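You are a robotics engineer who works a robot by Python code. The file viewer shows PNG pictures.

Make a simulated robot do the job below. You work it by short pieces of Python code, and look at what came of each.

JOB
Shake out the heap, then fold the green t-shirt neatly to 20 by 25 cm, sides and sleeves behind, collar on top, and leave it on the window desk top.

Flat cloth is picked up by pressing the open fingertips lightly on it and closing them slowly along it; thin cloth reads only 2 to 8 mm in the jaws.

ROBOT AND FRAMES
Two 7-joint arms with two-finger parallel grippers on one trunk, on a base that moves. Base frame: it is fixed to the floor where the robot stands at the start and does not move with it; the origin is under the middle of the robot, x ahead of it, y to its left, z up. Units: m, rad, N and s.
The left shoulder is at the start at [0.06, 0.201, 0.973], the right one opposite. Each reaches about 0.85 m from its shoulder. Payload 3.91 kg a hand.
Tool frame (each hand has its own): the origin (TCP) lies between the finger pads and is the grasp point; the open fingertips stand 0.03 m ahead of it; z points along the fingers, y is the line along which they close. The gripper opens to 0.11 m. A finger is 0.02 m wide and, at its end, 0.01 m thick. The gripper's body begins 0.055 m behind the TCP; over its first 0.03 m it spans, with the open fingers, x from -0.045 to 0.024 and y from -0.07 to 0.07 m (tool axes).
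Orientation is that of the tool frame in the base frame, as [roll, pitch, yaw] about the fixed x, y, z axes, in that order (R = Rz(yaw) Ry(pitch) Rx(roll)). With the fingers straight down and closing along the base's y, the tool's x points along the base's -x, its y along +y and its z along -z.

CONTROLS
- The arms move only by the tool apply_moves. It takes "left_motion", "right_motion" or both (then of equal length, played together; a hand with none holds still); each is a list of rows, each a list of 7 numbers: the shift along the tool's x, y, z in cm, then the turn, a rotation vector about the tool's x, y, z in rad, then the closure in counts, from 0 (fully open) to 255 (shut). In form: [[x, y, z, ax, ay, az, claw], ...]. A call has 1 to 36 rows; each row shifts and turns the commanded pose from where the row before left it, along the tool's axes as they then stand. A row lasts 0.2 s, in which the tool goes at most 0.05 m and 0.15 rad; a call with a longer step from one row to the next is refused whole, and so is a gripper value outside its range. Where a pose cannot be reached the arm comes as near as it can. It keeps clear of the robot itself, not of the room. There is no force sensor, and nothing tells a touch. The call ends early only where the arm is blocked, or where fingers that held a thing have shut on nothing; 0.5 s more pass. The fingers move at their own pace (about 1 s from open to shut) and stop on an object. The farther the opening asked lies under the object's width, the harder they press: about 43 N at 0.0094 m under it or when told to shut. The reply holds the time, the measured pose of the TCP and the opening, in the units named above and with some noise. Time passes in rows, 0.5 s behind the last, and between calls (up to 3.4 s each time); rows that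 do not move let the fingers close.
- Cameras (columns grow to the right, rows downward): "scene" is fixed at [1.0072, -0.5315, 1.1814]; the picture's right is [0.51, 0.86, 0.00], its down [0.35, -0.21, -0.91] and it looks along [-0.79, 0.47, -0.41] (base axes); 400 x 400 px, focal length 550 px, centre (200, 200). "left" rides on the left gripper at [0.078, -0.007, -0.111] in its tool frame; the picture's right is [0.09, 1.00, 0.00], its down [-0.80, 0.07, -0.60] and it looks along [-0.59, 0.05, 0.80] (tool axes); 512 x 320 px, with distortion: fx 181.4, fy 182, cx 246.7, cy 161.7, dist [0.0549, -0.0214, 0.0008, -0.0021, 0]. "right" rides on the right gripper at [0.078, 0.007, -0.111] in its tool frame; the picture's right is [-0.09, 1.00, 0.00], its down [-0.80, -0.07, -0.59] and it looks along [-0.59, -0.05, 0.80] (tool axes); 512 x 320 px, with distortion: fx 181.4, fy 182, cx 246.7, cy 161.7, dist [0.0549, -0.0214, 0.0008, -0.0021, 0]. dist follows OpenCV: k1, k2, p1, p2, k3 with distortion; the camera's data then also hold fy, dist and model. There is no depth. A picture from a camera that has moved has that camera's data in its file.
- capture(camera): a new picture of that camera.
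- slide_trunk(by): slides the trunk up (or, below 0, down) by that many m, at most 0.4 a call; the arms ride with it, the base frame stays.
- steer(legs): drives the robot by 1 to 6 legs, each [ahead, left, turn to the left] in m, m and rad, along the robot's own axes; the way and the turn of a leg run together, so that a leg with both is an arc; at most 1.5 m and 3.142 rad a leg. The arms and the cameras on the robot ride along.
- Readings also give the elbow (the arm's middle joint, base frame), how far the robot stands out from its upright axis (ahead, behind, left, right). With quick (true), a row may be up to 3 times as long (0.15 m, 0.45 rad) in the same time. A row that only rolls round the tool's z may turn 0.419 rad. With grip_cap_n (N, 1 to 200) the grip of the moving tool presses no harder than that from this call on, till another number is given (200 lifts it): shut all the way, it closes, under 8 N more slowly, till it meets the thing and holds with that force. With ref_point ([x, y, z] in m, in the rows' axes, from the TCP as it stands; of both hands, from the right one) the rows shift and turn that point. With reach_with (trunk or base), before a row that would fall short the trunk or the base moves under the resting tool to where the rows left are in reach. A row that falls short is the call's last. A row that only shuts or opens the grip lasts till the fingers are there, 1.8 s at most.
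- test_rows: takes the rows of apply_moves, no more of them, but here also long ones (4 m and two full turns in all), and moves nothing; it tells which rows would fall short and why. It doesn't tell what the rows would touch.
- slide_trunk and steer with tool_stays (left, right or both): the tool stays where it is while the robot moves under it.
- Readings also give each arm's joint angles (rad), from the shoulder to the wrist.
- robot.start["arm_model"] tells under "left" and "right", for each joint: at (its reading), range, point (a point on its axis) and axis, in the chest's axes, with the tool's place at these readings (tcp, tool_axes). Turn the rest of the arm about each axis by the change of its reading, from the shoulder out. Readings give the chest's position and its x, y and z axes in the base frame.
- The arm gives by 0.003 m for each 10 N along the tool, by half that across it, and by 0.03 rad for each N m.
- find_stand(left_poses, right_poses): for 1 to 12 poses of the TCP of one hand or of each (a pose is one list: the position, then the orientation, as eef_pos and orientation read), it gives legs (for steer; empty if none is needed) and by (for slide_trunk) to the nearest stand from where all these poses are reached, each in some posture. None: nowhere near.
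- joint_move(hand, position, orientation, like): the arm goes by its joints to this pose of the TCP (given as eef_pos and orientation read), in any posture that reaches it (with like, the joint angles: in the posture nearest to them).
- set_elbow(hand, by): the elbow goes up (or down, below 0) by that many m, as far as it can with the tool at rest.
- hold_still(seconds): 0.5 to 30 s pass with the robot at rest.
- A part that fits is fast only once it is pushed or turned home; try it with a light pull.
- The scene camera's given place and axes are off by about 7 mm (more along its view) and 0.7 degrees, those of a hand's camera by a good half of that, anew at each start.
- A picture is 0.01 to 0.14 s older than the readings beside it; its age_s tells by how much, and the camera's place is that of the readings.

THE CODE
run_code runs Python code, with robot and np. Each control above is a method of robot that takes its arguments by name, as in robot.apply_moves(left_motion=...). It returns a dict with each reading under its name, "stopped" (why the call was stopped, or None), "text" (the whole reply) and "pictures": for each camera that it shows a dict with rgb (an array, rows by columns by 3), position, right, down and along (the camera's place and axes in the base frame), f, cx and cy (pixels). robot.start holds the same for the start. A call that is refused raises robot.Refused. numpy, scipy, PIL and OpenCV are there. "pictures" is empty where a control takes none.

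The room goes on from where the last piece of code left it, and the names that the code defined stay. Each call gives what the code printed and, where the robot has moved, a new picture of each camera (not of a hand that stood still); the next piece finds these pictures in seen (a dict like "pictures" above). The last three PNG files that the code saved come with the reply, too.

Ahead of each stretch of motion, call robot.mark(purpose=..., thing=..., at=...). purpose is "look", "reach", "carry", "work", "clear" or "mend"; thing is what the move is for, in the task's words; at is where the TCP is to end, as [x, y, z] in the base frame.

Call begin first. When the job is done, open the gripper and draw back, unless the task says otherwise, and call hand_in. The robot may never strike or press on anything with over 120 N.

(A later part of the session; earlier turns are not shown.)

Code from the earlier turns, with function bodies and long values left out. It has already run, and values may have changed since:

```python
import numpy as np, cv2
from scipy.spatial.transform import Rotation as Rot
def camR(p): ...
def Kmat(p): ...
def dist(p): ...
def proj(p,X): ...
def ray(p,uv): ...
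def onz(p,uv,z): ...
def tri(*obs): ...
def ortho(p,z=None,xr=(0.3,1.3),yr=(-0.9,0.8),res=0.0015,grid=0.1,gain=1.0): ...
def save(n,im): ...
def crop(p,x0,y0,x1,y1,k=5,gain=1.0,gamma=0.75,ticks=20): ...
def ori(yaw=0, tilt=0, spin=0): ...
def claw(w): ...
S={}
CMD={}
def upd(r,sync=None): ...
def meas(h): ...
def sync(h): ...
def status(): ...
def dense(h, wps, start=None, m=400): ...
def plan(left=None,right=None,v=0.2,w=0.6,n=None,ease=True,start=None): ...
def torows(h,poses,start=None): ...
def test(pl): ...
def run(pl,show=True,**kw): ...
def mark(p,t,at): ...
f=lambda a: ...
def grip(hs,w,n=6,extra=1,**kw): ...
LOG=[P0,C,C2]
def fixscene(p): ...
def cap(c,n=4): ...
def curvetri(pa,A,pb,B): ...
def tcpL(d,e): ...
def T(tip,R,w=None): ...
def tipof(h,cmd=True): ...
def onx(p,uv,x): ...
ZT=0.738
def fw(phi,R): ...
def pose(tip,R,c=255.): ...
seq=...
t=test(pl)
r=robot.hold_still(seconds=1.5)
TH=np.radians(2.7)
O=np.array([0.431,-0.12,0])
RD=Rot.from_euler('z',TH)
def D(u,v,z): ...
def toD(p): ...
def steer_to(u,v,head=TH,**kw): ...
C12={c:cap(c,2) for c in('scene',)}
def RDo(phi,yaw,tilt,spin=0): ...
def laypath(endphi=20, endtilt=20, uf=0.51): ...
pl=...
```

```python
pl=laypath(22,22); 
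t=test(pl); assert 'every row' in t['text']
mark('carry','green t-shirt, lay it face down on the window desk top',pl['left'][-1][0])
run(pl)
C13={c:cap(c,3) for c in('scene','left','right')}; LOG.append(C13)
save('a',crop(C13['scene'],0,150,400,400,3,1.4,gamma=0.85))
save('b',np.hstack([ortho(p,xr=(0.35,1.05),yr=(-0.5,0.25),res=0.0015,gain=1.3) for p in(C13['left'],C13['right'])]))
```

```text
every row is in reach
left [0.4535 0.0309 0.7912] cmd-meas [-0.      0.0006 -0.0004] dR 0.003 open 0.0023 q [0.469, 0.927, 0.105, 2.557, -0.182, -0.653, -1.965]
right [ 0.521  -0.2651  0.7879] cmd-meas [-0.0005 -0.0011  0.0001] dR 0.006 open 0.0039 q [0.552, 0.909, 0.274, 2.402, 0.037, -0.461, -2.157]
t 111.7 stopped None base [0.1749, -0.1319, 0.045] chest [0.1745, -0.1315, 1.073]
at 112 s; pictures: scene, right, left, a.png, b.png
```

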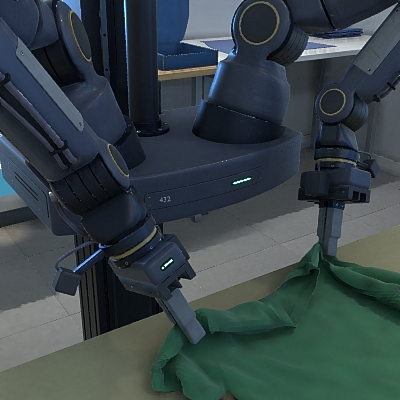

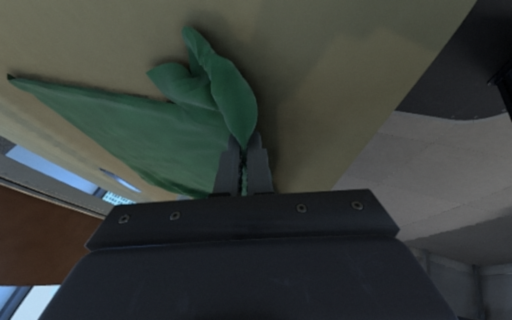

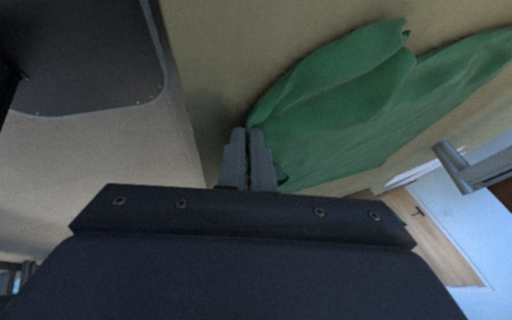

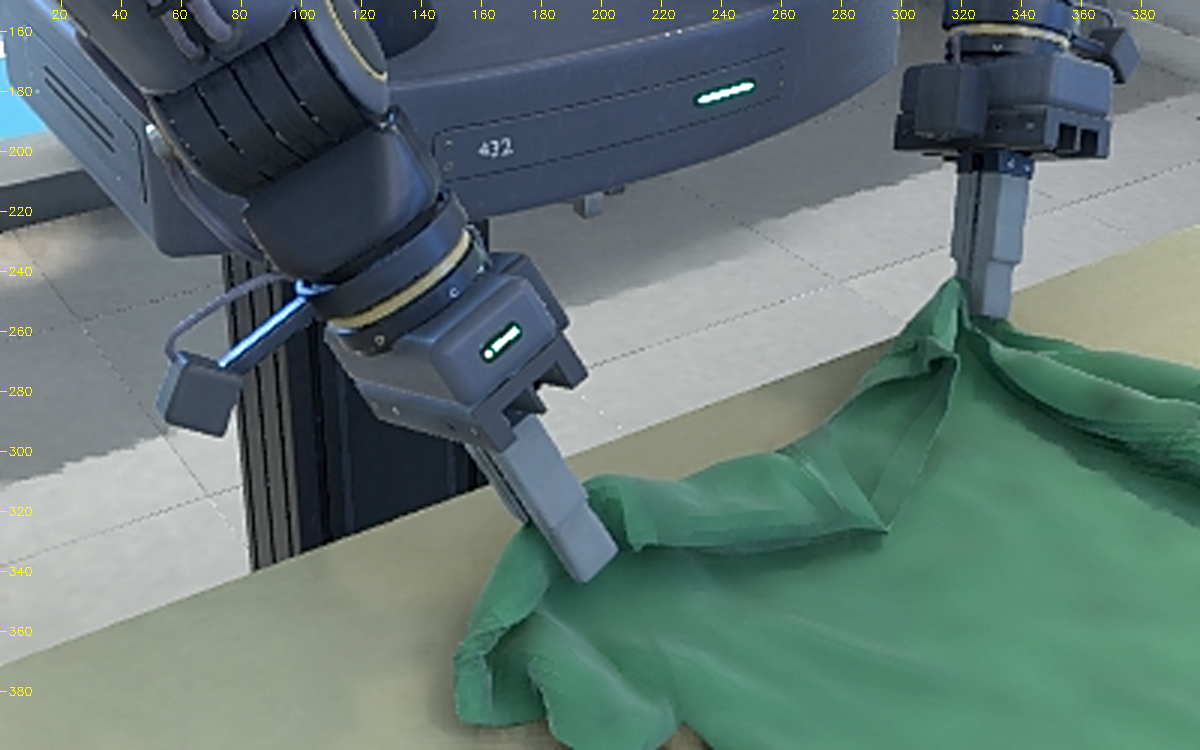

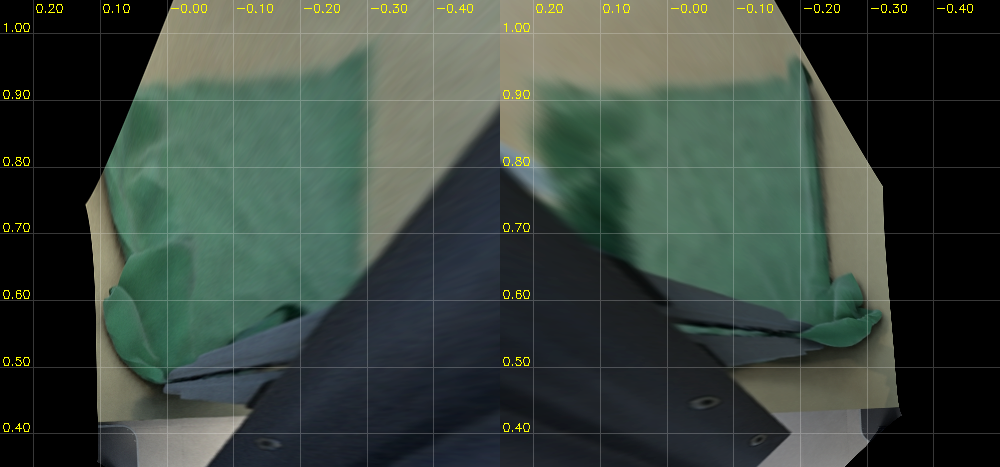

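```python
tl,tr=toD(tipof('left')),toD(tipof('right')); print(tl,tr)
mark('clear','green t-shirt, shoulders',D(0.2,0.22,1.08))
pl=plan(left=[T(D(tl[0],tl[1],tl[2]),CMD['left'][1],0.025)],right=[T(D(tr[0],tr[1],tr[2]),CMD['right'][1],0.025)],n=3,ease=False)
run(pl,show=False)
pl=plan(left=[T(D(tl[0]-0.005,tl[1]+0.005,0.785),RDo(18,-90,20),0.03),T(D(0.05,0.155,0.83),RDo(12,-90,16),0.04),T(D(0.09,0.18,0.92),RDo(8,-90,10),0.05),T(D(0.2,0.21,1.05),RDo(0,-90,0),0.07)],
        right=[T(D(tr[0]-0.035,tr[1],0.764),RDo(18,90,20),0.025),T(D(0.04,-0.145,0.80),RDo(12,90,16),0.03),T(D(0.08,-0.18,0.92),RDo(8,90,10),0.05),T(D(0.2,-0.21,1.05),RDo(0,90,0),0.07)],v=0.14)
test(pl); run(pl)
C14={c:cap(c,4) for c in('scene','left','right')}; LOG.append(C14)
def orthoD(p,z=None,ur=(-0.05,0.6),vr=(-0.33,0.33),res=0.001,grid=0.05,gain=1.4,gamma=1.0):
    z=ZT+0.004 if z is None else z
    us=np.arange(ur[1],ur[0],-res); vs=np.arange(vr[1],vr[0],-res)
    U,V=np.meshgrid(us,vs,indexing='ij')
    X=O+RD.apply(np.stack([U.ravel(),V.ravel(),np.full(U.size,z)],1))
    uv=proj(p,X).reshape(*U.shape,2).astype(np.float32)
    im=cv2.remap(p['rgb'],uv[...,0],uv[...,1],cv2.INTER_CUBIC)
    im=(255*np.clip(im/255.*gain,0,1)**gamma).astype(np.uint8)
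    if grid:
        ov=im.copy(); gu=np.arange(np.ceil(ur[0]/grid-1e-6)*grid,ur[1],grid); gv=np.arange(np.ceil(vr[0]/grid-1e-6)*grid,vr[1],grid)
        for x in gu:
            r=int(round((ur[1]-x)/res)); cv2.line(ov,(0,r),(im.shape[1],r),(255,255,255),1)
        for y in gv:
            c=int(round((vr[1]-y)/res)); cv2.line(ov,(c,0),(c,im.shape[0]),(255,255,255),1)
        im=cv2.addWeighted(ov,0.15,im,0.85,0)
        for x in gu: cv2.putText(im,f'{x*100:.0f}',(2,int(round((ur[1]-x)/res))-2),0,0.4,(255,0,0),1)
        for y in gv: cv2.putText(im,f'{y*100:.0f}',(int(round((vr[1]-y)/res))+2,12),0,0.4,(255,0,0),1)
    return im
save('a',crop(C14['scene'],80,220,400,400,4,1.4,gamma=0.85))
save('b',np.hstack([orthoD(C14[c]) for c in('left','right')]))
```

```text
[0.04  0.139 0.765] [ 0.0929 -0.139   0.7622]
every row is in reach
left [0.6205 0.0989 1.0807] cmd-meas [ 0.0004  0.0003 -0.0007] dR 0.006 open 0.0702 q [-0.698, 0.41, -0.714, 1.616, -0.089, 1.215, -1.518]
right [ 0.6404 -0.3203  1.0799] cmd-meas [ 0.0003 -0.      0.0001] dR 0.002 open 0.069 q [-0.852, 0.487, -0.962, 1.618, 0.047, 1.21, -1.635]
t 118.0 stopped None base [0.1748, -0.1319, 0.045] chest [0.1745, -0.1314, 1.0734]
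at 118 s; pictures: scene, right, left, a.png, b.png
```

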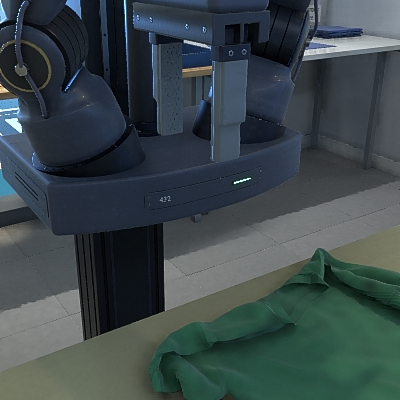

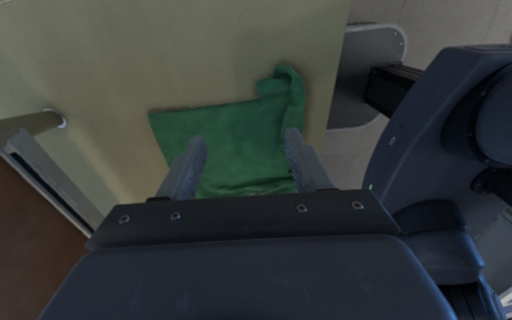

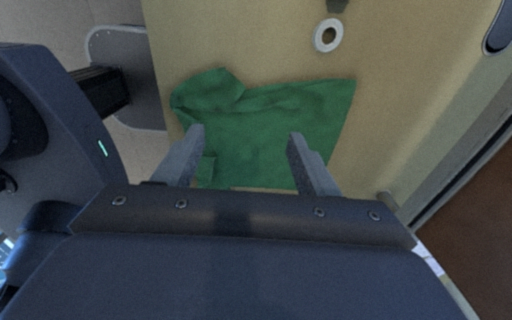

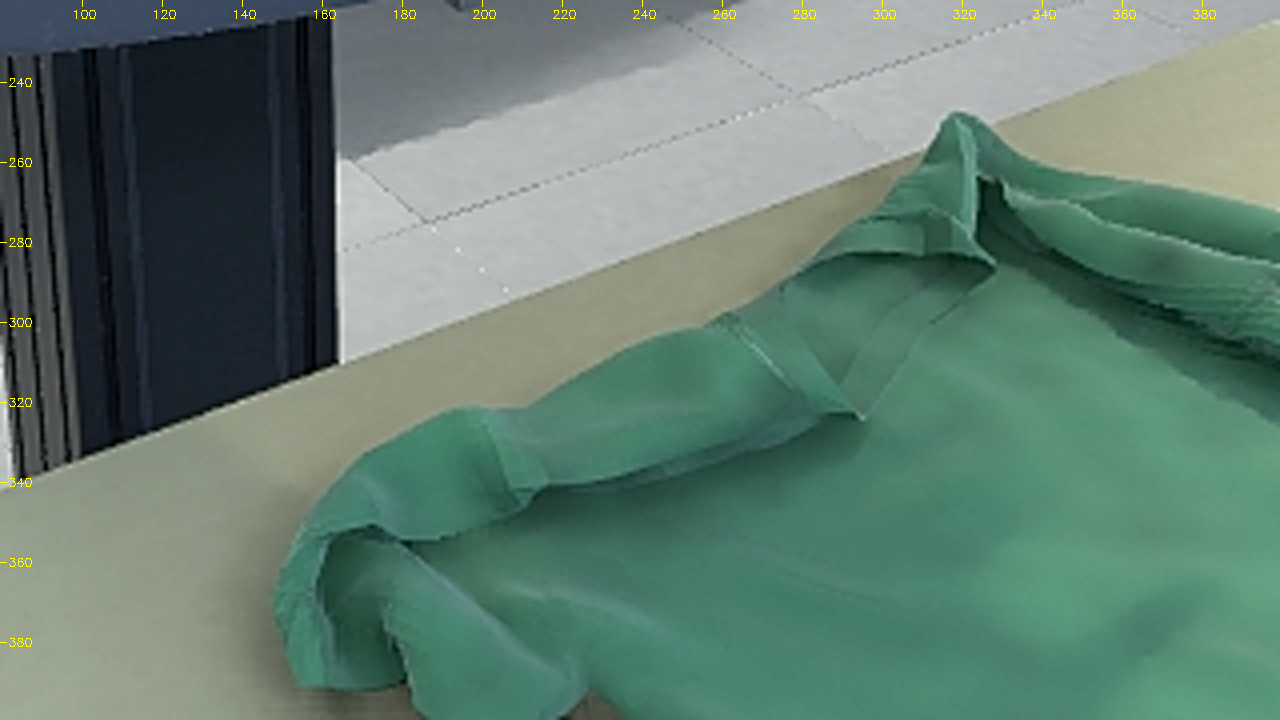

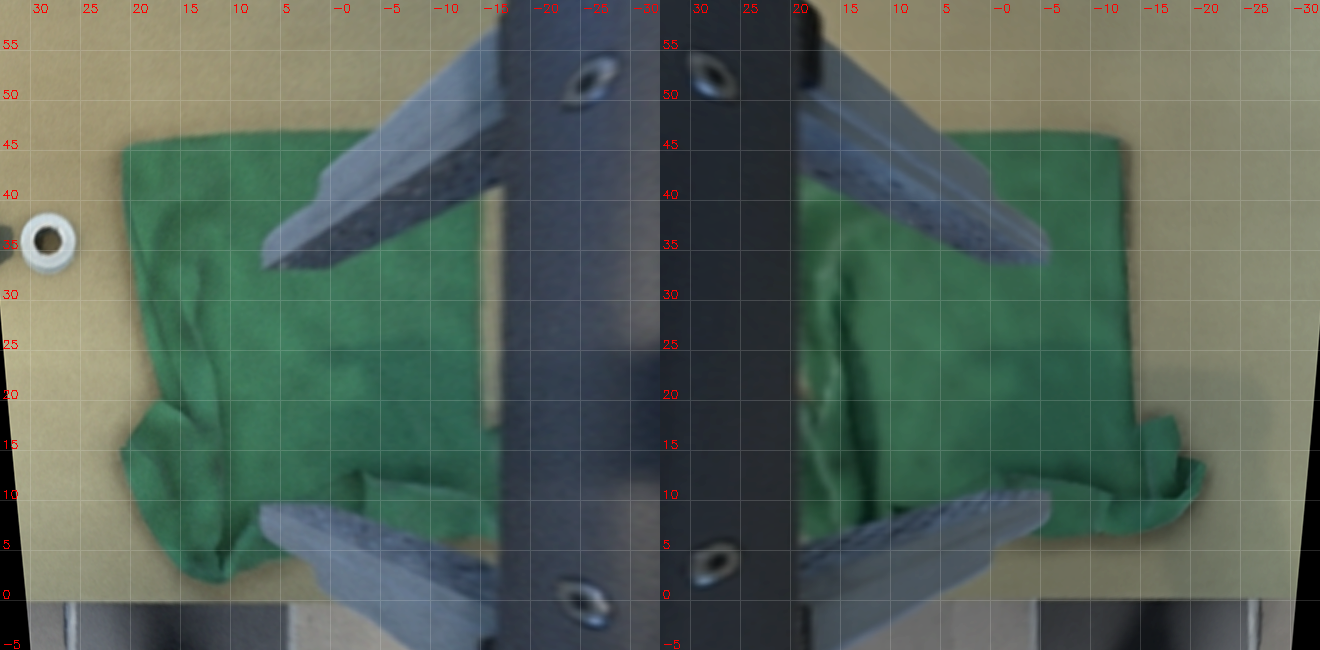

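```python
C14={c:cap(c,8) for c in('scene','left','right')}; LOG.append(C14)
save('a',crop(C14['left'],155,55,365,195,6,1.7,gamma=1.0,ticks=10))
save('b',crop(C14['right'],230,55,330,200,7,1.9,gamma=1.0,ticks=10))
save('c',crop(C14['scene'],250,235,400,345,8,1.6,gamma=1.0,ticks=10))
```

```text
at 118 s; pictures: a.png, b.png, c.png
```

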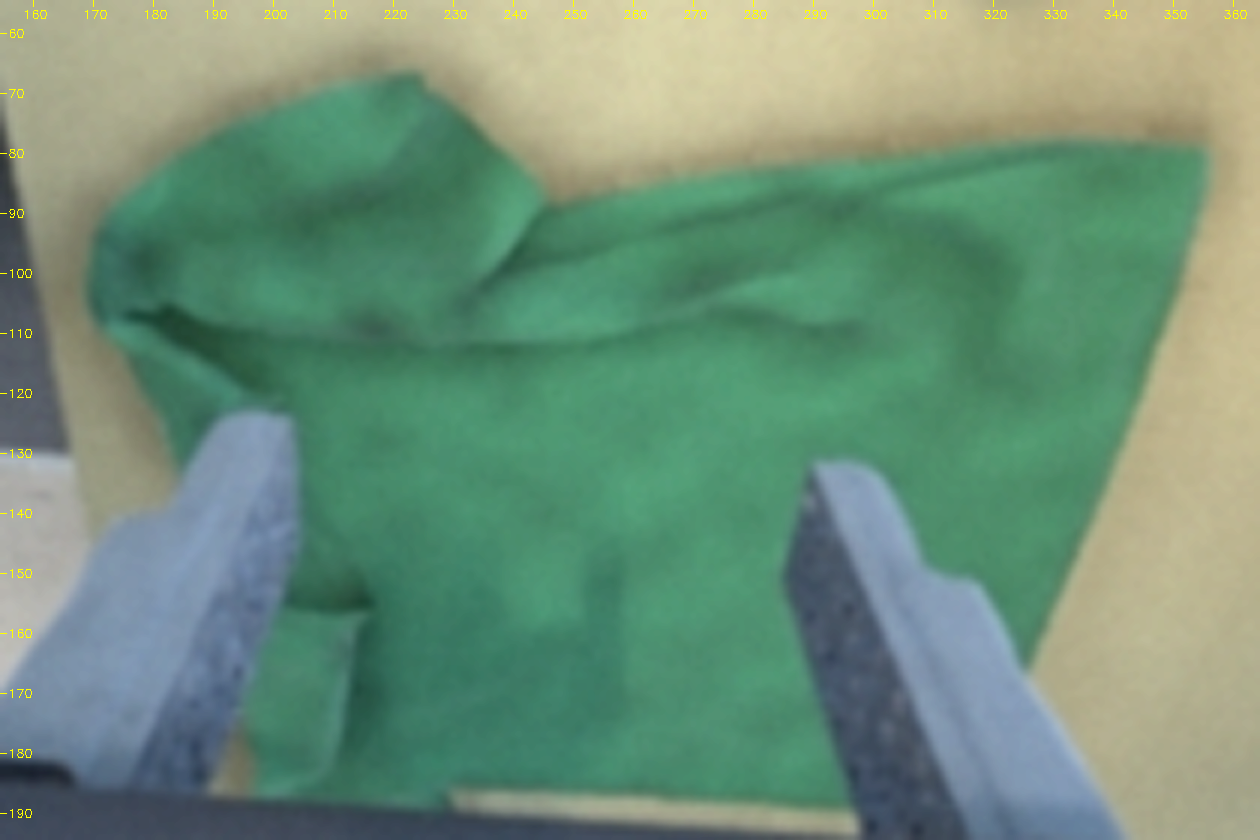

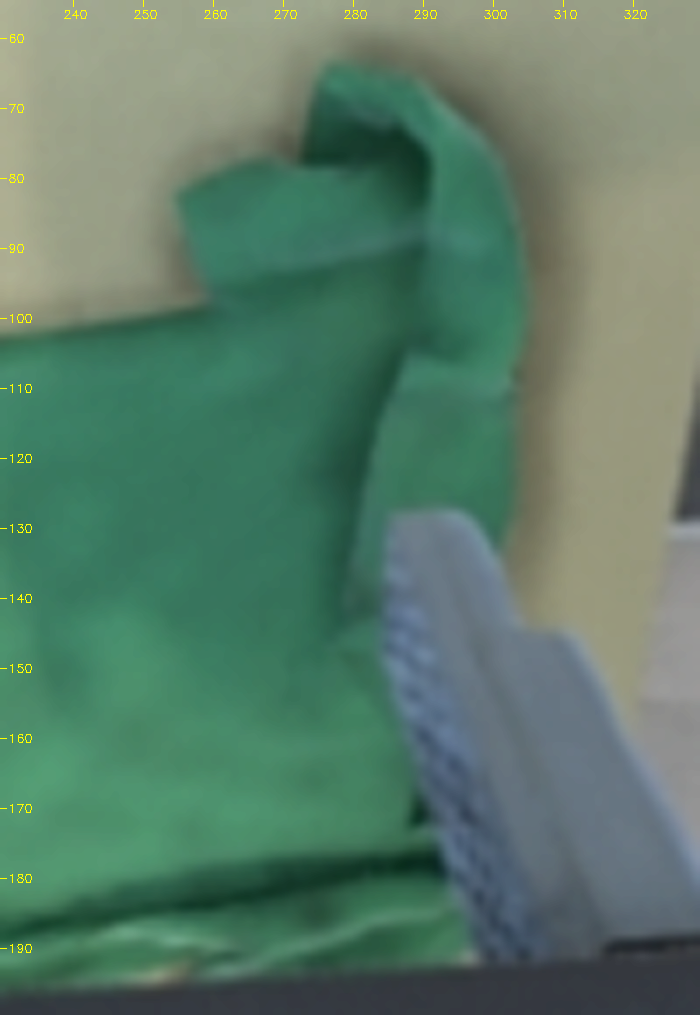

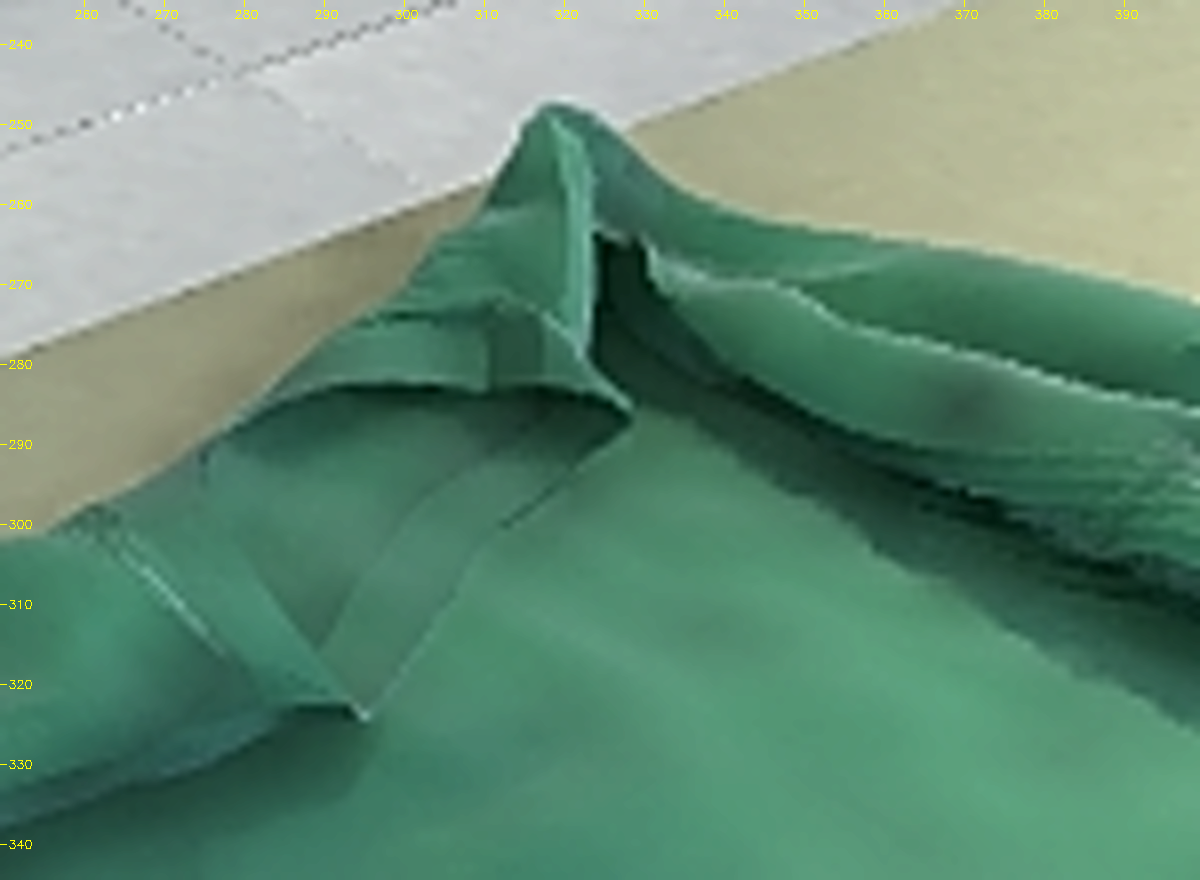

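```python
def triD(*o):
    X,r=tri(*o); return toD(X).round(4),r
sc,L,Rr=C14['scene'],C14['left'],C14['right']
print('R neck',triD((sc,(295.5,324)),(L,(216,156))),triD((sc,(295.5,324)),(L,(216,156)),(Rr,(278,146))))
print('L neck',triD((sc,(328.5,285.5)),(L,(201,121.5))))
print('L peak',triD((sc,(318,248)),(L,(172,108))))
print('R seam',triD((sc,(213,342)),(Rr,(288,105))))
print('R sleeve arch',triD((sc,(163,354)),(Rr,(289,76))))
print('R sleeve end',triD((sc,(155,391)),(Rr,(277,63))))
print('R armpit',triD((L,(229,186.5)),(Rr,(260,98))),triD((sc,(226,392)),(Rr,(260,98))))
print('R underarm end',toD(onz(Rr,(254.5,82),0.745)))
print('L sleeve top end',toD(onz(L,(224,67),0.745)),'underarm',toD(onz(L,(245,88),0.755)))
print('hem L',toD(onz(L,(356,80),0.742)),'hem R',toD(onz(Rr,(148,111),0.742)))
print('hem R tri',triD((C13['right'],(9,76)),(Rr,(148,111))))
# desk edge & tape for desk height
for z in(0.73,0.735,0.74,0.745):
    print(z,[toD(onz(sc,q,z))[:2].round(4) for q in[(0,370.5),(200,299),(400,225)]])
```

```text
R neck (array([ 0.1337, -0.0174,  0.7577]), [array([-2.4, -1.7]), array([ 1.1, -0.7])]) (array([ 0.1325, -0.0164,  0.7582]), [array([-2.4, -2.8]), array([ 0.6, -0.9]), array([-0.7, -0.4])])
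L neck (array([0.0952, 0.0843, 0.7576]), [array([-0.4, -0.2]), array([ 0.2, -0.1])])
L peak (array([0.0357, 0.1211, 0.7796]), [array([0.4, 0.3]), array([-0.3,  0.1])])
R seam (array([ 0.1086, -0.1262,  0.7564]), [array([-1. ,  0.3]), array([-0.2,  0.5])])
R sleeve arch (array([ 0.1122, -0.1956,  0.7724]), [array([ 0.6, -0.1]), array([ 0.1, -0.4])])
R sleeve end (array([ 0.1342, -0.2185,  0.747 ]), [array([ 1.2, -0.2]), array([ 0.2, -0.7])])
R armpit (array([ 0.1727, -0.1477,  0.7492]), [array([0.5, 0. ]), array([ 0.7, -0. ])]) (array([ 0.173 , -0.1479,  0.7407]), [array([ 2.5, -0.9]), array([ 0.4, -1.2])])
R underarm end [ 0.1853 -0.1834  0.745 ]
L sleeve top end [0.1509 0.2101 0.745 ] underarm [0.1998 0.1736 0.755 ]
hem L [0.4518 0.2069 0.742 ] hem R [ 0.4572 -0.1355  0.742 ]
hem R tri (array([ 0.4518, -0.135 ,  0.7502]), [array([-2.4, -2.3]), array([0.8, 1.3])])
0.73 [array([-0.0155, -0.3504]), array([-0.011, -0.065]), array([-0.011 ,  0.3829])]
0.735 [array([-0.0092, -0.3514]), array([-0.0047, -0.0692]), array([-0.0047,  0.3738])]
0.74 [array([-0.0029, -0.3524]), array([ 0.0015, -0.0733]), array([0.0016, 0.3647])]
0.745 [array([ 0.0034, -0.3534]), array([ 0.0078, -0.0774]), array([0.0079, 0.3556])]
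at 118 s; pictures: none, as the robot has not moved
```

```python
ZT=0.7395
RRg=RDo(-25,90,8); RLg=RDo(0,-90,8)
mark('mend','green t-shirt, folded-over shoulder edge',D(0.125,-0.06,0.79))
pl=plan(left=[T(D(0.038,0.125,0.815),RLg,0.05)],right=[T(D(0.135,-0.062,0.80),RRg,0.04)],v=0.17)
test(pl); run(pl)
C15={c:cap(c,4) for c in('scene','left','right')}; LOG.append(C15)
save('a',crop(C15['left'],140,20,400,200,4,1.7,gamma=0.9,ticks=20))
save('b',crop(C15['right'],140,20,400,200,4,1.7,gamma=0.9,ticks=20))
```

```text
every row is in reach
left [0.4625 0.011  0.8453] cmd-meas [ 0.0004 -0.0002 -0.0006] dR 0.004 open 0.0499 q [-0.476, 0.674, -0.372, 2.393, 0.14, 0.143, -1.536]
right [ 0.5828 -0.1793  0.8263] cmd-meas [-0.0013  0.0001  0.0006] dR 0.005 open 0.039 q [-0.569, 1.115, -0.564, 1.618, 0.464, 1.042, -1.639]
t 120.9 stopped None base [0.1749, -0.1319, 0.045] chest [0.1748, -0.1312, 1.073]
at 121 s; pictures: scene, right, left, a.png, b.png
```

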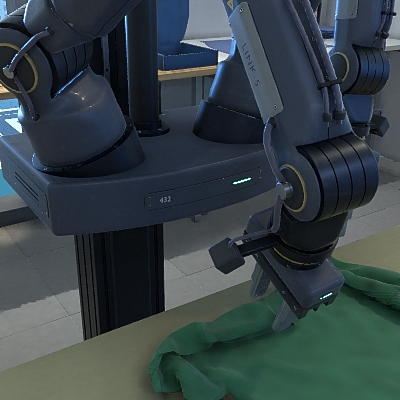

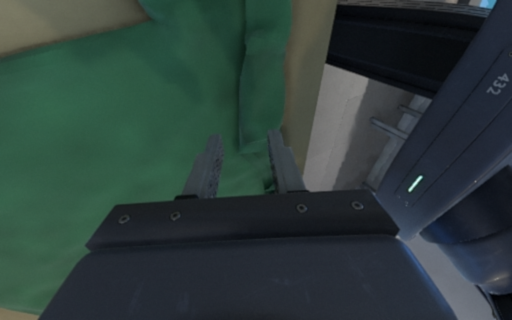

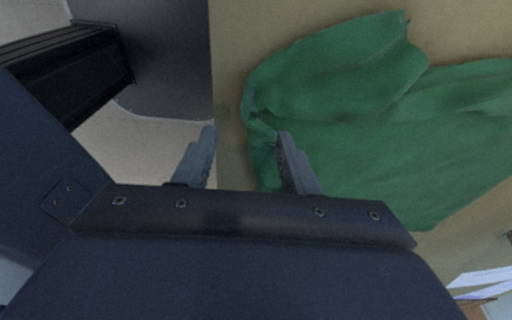

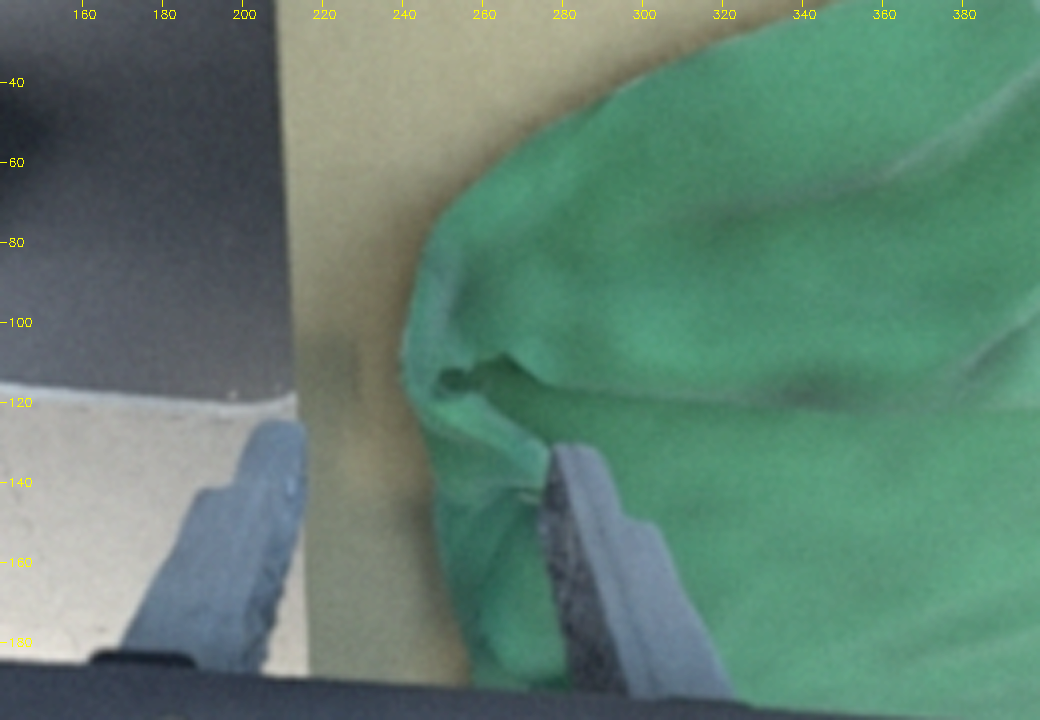

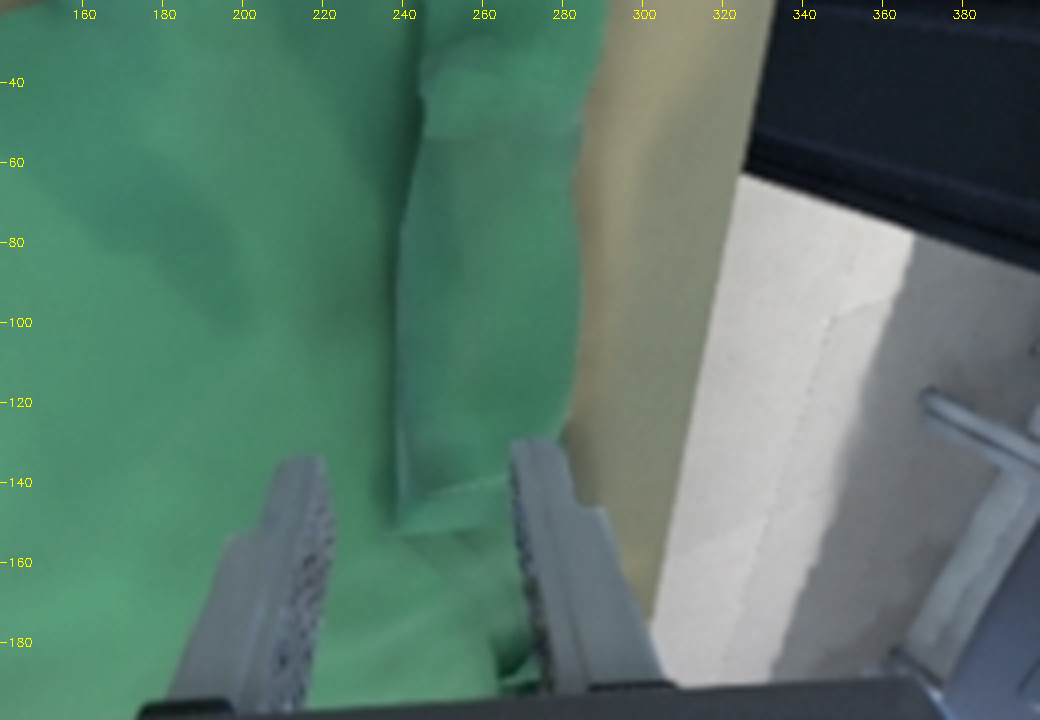

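```python
for q in[(238,152),(239,110),(239,85),(245,55),(284,100)]: print(q,toD(onz(C15['right'],q,0.755)))
print(triD((C15['right'],(238,152)),(C14['left'],(216,156))))
print(triD((C15['right'],(245,54)),(C14['right'],(288,105))))
print(triD((C15['left'],(249,116)),(C14['left'],(175,107)),(C14['scene'],(320,250))))
print(triD((C15['left'],(265,108)),(C14['left'],(182,105.5)),(C14['scene'],(329,265))))
print('L sleeve end',triD((C15['left'],(404,11)),(C14['left'],(224,66.5))), triD((C15['left'],(430,63)),(C14['left'],(245,88))))
save('a',np.hstack([orthoD(C15['left'],z=0.765,ur=(-0.02,0.26),vr=(0.0,0.25),res=0.0004,grid=0.02,gain=1.7),orthoD(C15['right'],z=0.755,ur=(-0.02,0.26),vr=(-0.2,0.05),res=0.0004,grid=0.02,gain=1.7)]))
```

```text
(238, 152) [ 0.1324 -0.0096  0.755 ]
(239, 110) [ 0.1238 -0.0646  0.755 ]
(239, 85) [ 0.1205 -0.0897  0.755 ]
(245, 55) [ 0.1115 -0.1132  0.755 ]
(284, 100) [ 0.0672 -0.0591  0.755 ]
(array([ 0.1329, -0.0161,  0.7624]), [array([ 1.4, -0.5]), array([ 0.6, -0.1])])
(array([ 0.0996, -0.11  ,  0.723 ]), [array([-2.7, -5.1]), array([0.7, 1.9])])
(array([0.0401, 0.1229, 0.7763]), [array([0.1, 1. ]), array([-1.,  0.]), array([1.1, 1. ])])
(array([0.0561, 0.1243, 0.7604]), [array([-1.3,  1.4]), array([ 1.1, -0.8]), array([-0.5, -0.7])])
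L sleeve end (array([0.1521, 0.2139, 0.7588]), [array([-0.2,  0.7]), array([-0. , -0.2])]) (array([0.1996, 0.1785, 0.7606]), [array([-1.9,  4.1]), array([ 0. , -1.6])])
at 121 s; pictures: a.png
```

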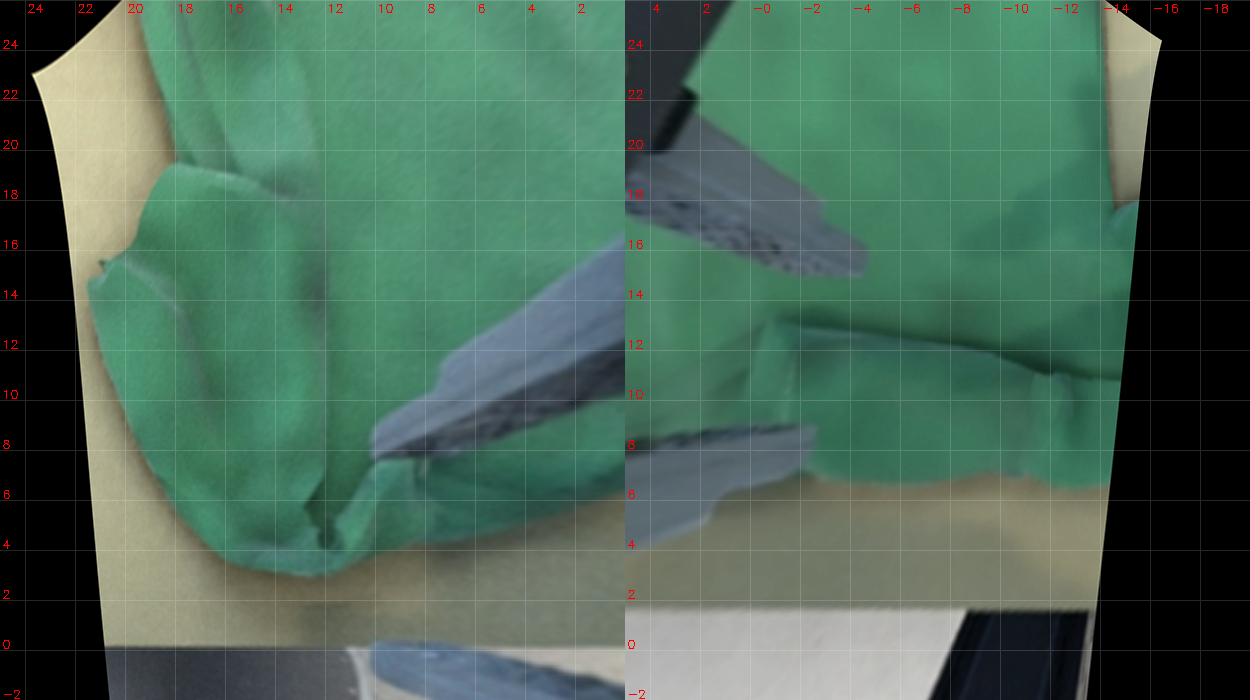

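```python
mark('mend','green t-shirt, folded-over shoulder edge',D(0.12,-0.06,0.777))
pl=plan(left=[T(D(0.038,0.133,0.785),RLg,0.042),T(D(0.038,0.132,0.759),RLg,0.042)],right=[T(D(0.124,-0.062,0.775),RRg,0.04),T(D(0.118,-0.062,0.7575),RRg,0.04)],v=0.07)
run(pl)
pl=plan(left=[T(D(0.038,0.132,0.758),RLg,0.0)],right=[T(D(0.106,-0.062,0.7495),RRg,0.0)],n=7,ease=False)
for h in pl: pl[h].append(pl[h][-1])
run(pl)
C16={c:cap(c,2) for c in('scene','left','right')}
save('a',crop(C16['left'],140,20,400,200,4,1.7,gamma=0.9,ticks=20))
save('b',crop(C16['right'],140,20,400,200,4,1.7,gamma=0.9,ticks=20))
```

```text
left [0.4624 0.0177 0.7883] cmd-meas [0.0001 0.0001 0.0004] dR 0.002 open 0.0429 q [-0.284, 0.878, -0.267, 2.354, 0.105, -0.054, -1.569]
right [ 0.5656 -0.1795  0.7837] cmd-meas [-0.0011 -0.0005  0.0007] dR 0.006 open 0.039 q [-0.527, 1.189, -0.515, 1.653, 0.489, 0.923, -1.669]
t 122.4 stopped None base [0.1749, -0.1319, 0.045] chest [0.175, -0.1311, 1.073]
left [0.4624 0.0174 0.7879] cmd-meas [ 0.0001  0.0004 -0.0002] dR 0.005 open 0.0027 q [-0.281, 0.881, -0.265, 2.351, 0.103, -0.049, -1.567]
right [ 0.5535 -0.1797  0.7763] cmd-meas [-0.001  -0.0008  0.0001] dR 0.006 open 0.0023 q [-0.536, 1.194, -0.513, 1.7, 0.517, 0.871, -1.696]
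t 124.1 stopped None base [0.1749, -0.1319, 0.045] chest [0.1749, -0.1311, 1.0732]
at 124 s; pictures: scene, right, left, a.png, b.png
```

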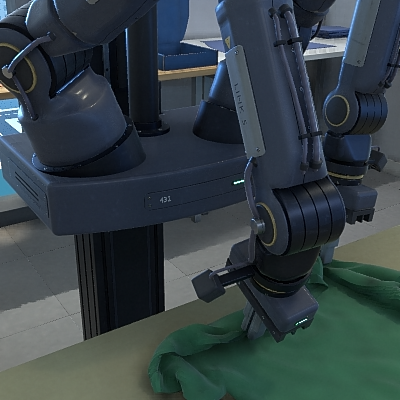

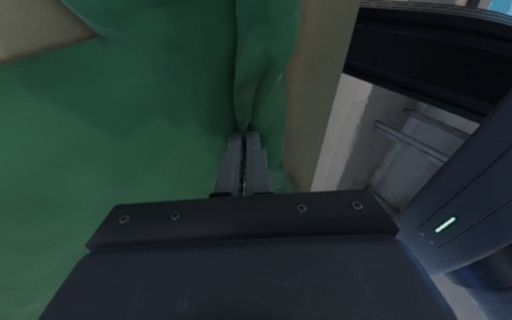

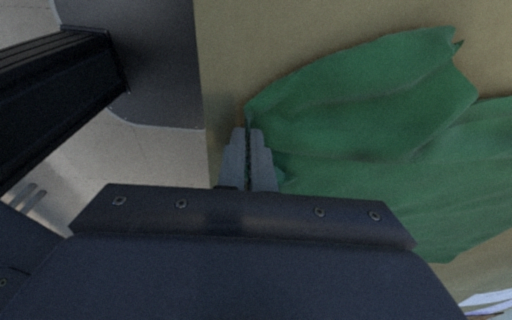

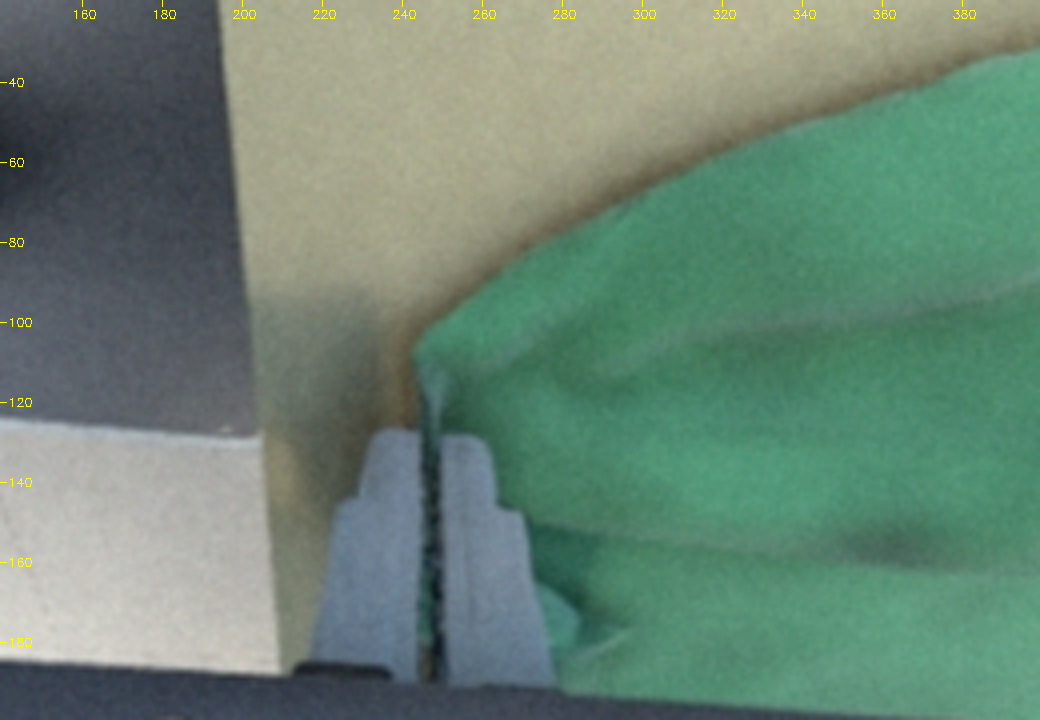

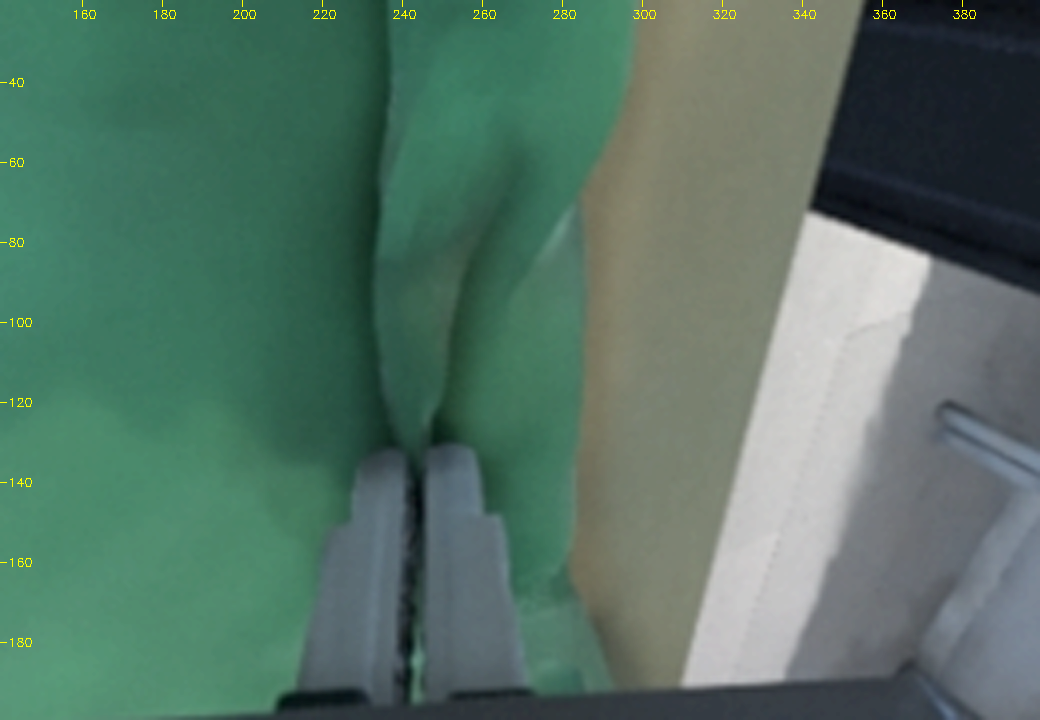

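```python
mark('mend','green t-shirt, turn the collar edge back flat',D(0.015,-0.064,0.78))
pl=plan(left=[T(D(0.042,0.14,0.785),RDo(0,-90,8)),T(D(0.04,0.16,0.80),RDo(2,-90,12)),T(D(0.03,0.172,0.785),RDo(8,-90,18)),T(D(0.026,0.174,0.765),RDo(12,-90,22))],
        right=[T(D(0.095,-0.062,0.785),RDo(-20,90,8)),T(D(0.06,-0.063,0.80),RDo(-8,90,10)),T(D(0.028,-0.064,0.783),RDo(2,90,12)),T(D(0.015,-0.064,0.762),RDo(6,90,14))],v=0.06,w=0.3)
t=test(pl); assert 'every row' in t['text']
run(pl)
C16={c:cap(c,2) for c in('scene','left','right')}
save('a',crop(C16['scene'],80,220,400,400,4,1.4,gamma=0.85))
save('b',np.hstack([orthoD(C16[c]) for c in('left','right')]))
```

```text
every row is in reach
left [0.4422 0.0656 0.7925] cmd-meas [ 0.0003  0.0004 -0.0003] dR 0.005 open 0.0023 q [0.55, 0.78, 0.093, 2.492, -0.222, -0.295, -1.916]
right [ 0.4471 -0.1899  0.7906] cmd-meas [-0.0008 -0.0007  0.0003] dR 0.002 open 0.0023 q [-0.127, 0.963, 0.11, 2.449, 0.557, -0.405, -1.941]
t 127.4 stopped None base [0.1749, -0.1319, 0.045] chest [0.1744, -0.1309, 1.0732]
at 127 s; pictures: scene, right, left, a.png, b.png
```

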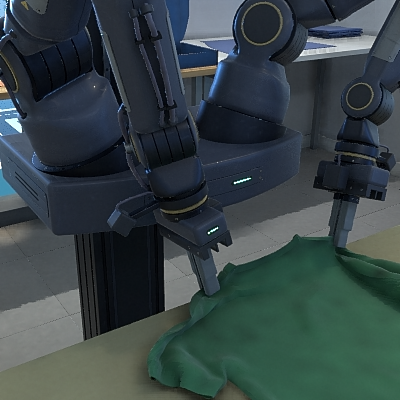

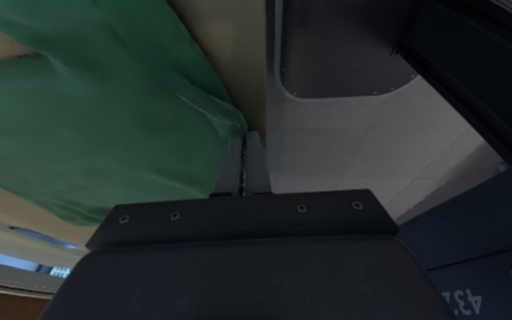

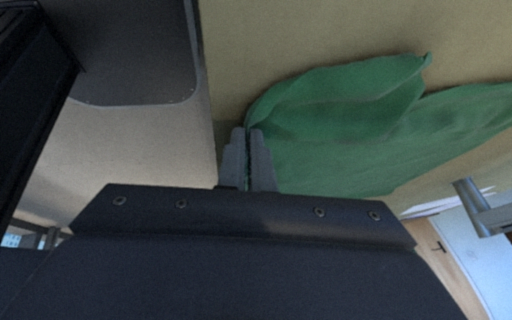

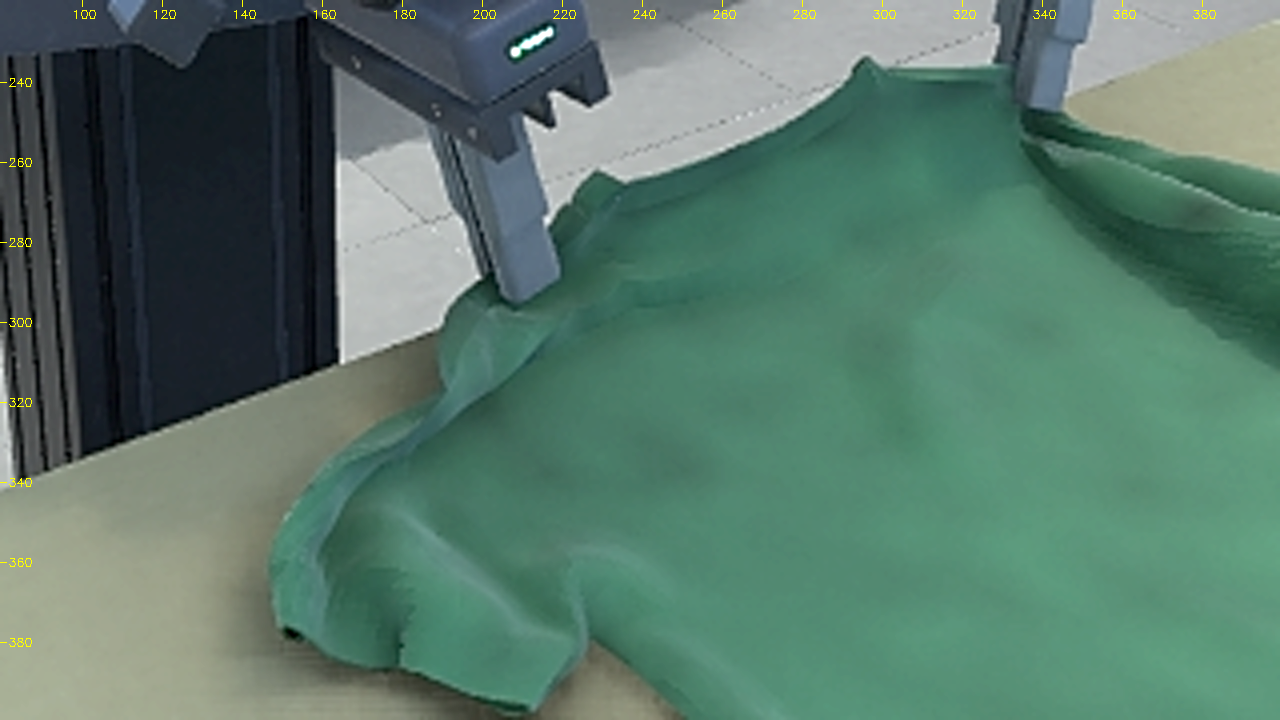

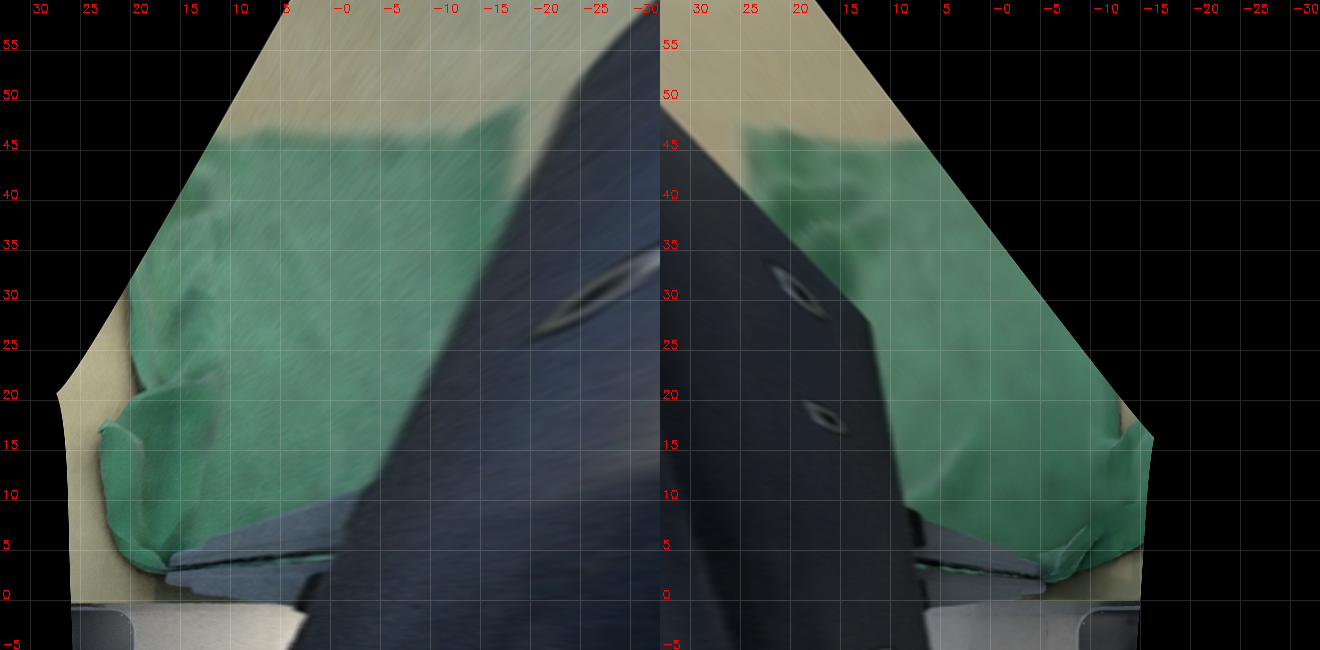

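```python
mark('clear','green t-shirt, top edge',D(0.14,0.23,0.96))
pl=plan(left=[T(D(0.024,0.174,0.757),RDo(12,-90,22),0.024)],right=[T(D(0.014,-0.064,0.755),RDo(6,90,14),0.024)],n=3,ease=False)
run(pl,show=False)
mark('reach','green t-shirt, sleeves',D(0.14,0.23,0.96))
pl=plan(left=[T(D(0.02,0.178,0.80),RDo(8,-88,18),0.03),T(D(0.07,0.20,0.88),RDo(3,-55,10),0.04),T(D(0.13,0.22,0.95),RDo(0,-10,0),0.05)],
        right=[T(D(0.012,-0.067,0.80),RDo(4,88,12),0.03),T(D(0.06,-0.12,0.88),RDo(2,55,6),0.04),T(D(0.11,-0.17,0.95),RDo(0,10,0),0.05)],v=0.15,w=0.7)
t=test(pl); assert 'every row' in t['text']
run(pl)
C17={c:cap(c,4) for c in('scene','left','right')}; LOG.append(C17)
save('a',crop(C17['scene'],80,220,400,400,4,1.4,gamma=0.85))
save('b',np.hstack([orthoD(C17[c]) for c in('left','right')]))
```

```text
every row is in reach
left [0.5503 0.1052 0.9812] cmd-meas [ 0.0002  0.0007 -0.0012] dR 0.002 open 0.0495 q [-0.997, 0.581, -1.197, 2.019, 0.253, 0.853, -0.464]
right [ 0.5496 -0.2839  0.9803] cmd-meas [-0.0007 -0.0007 -0.0003] dR 0.002 open 0.0491 q [-1.257, 0.937, -1.506, 2.082, 0.714, 1.016, -0.747]
t 132.0 stopped None base [0.1748, -0.1319, 0.045] chest [0.1741, -0.1311, 1.0728]
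at 132 s; pictures: scene, right, left, a.png, b.png
```

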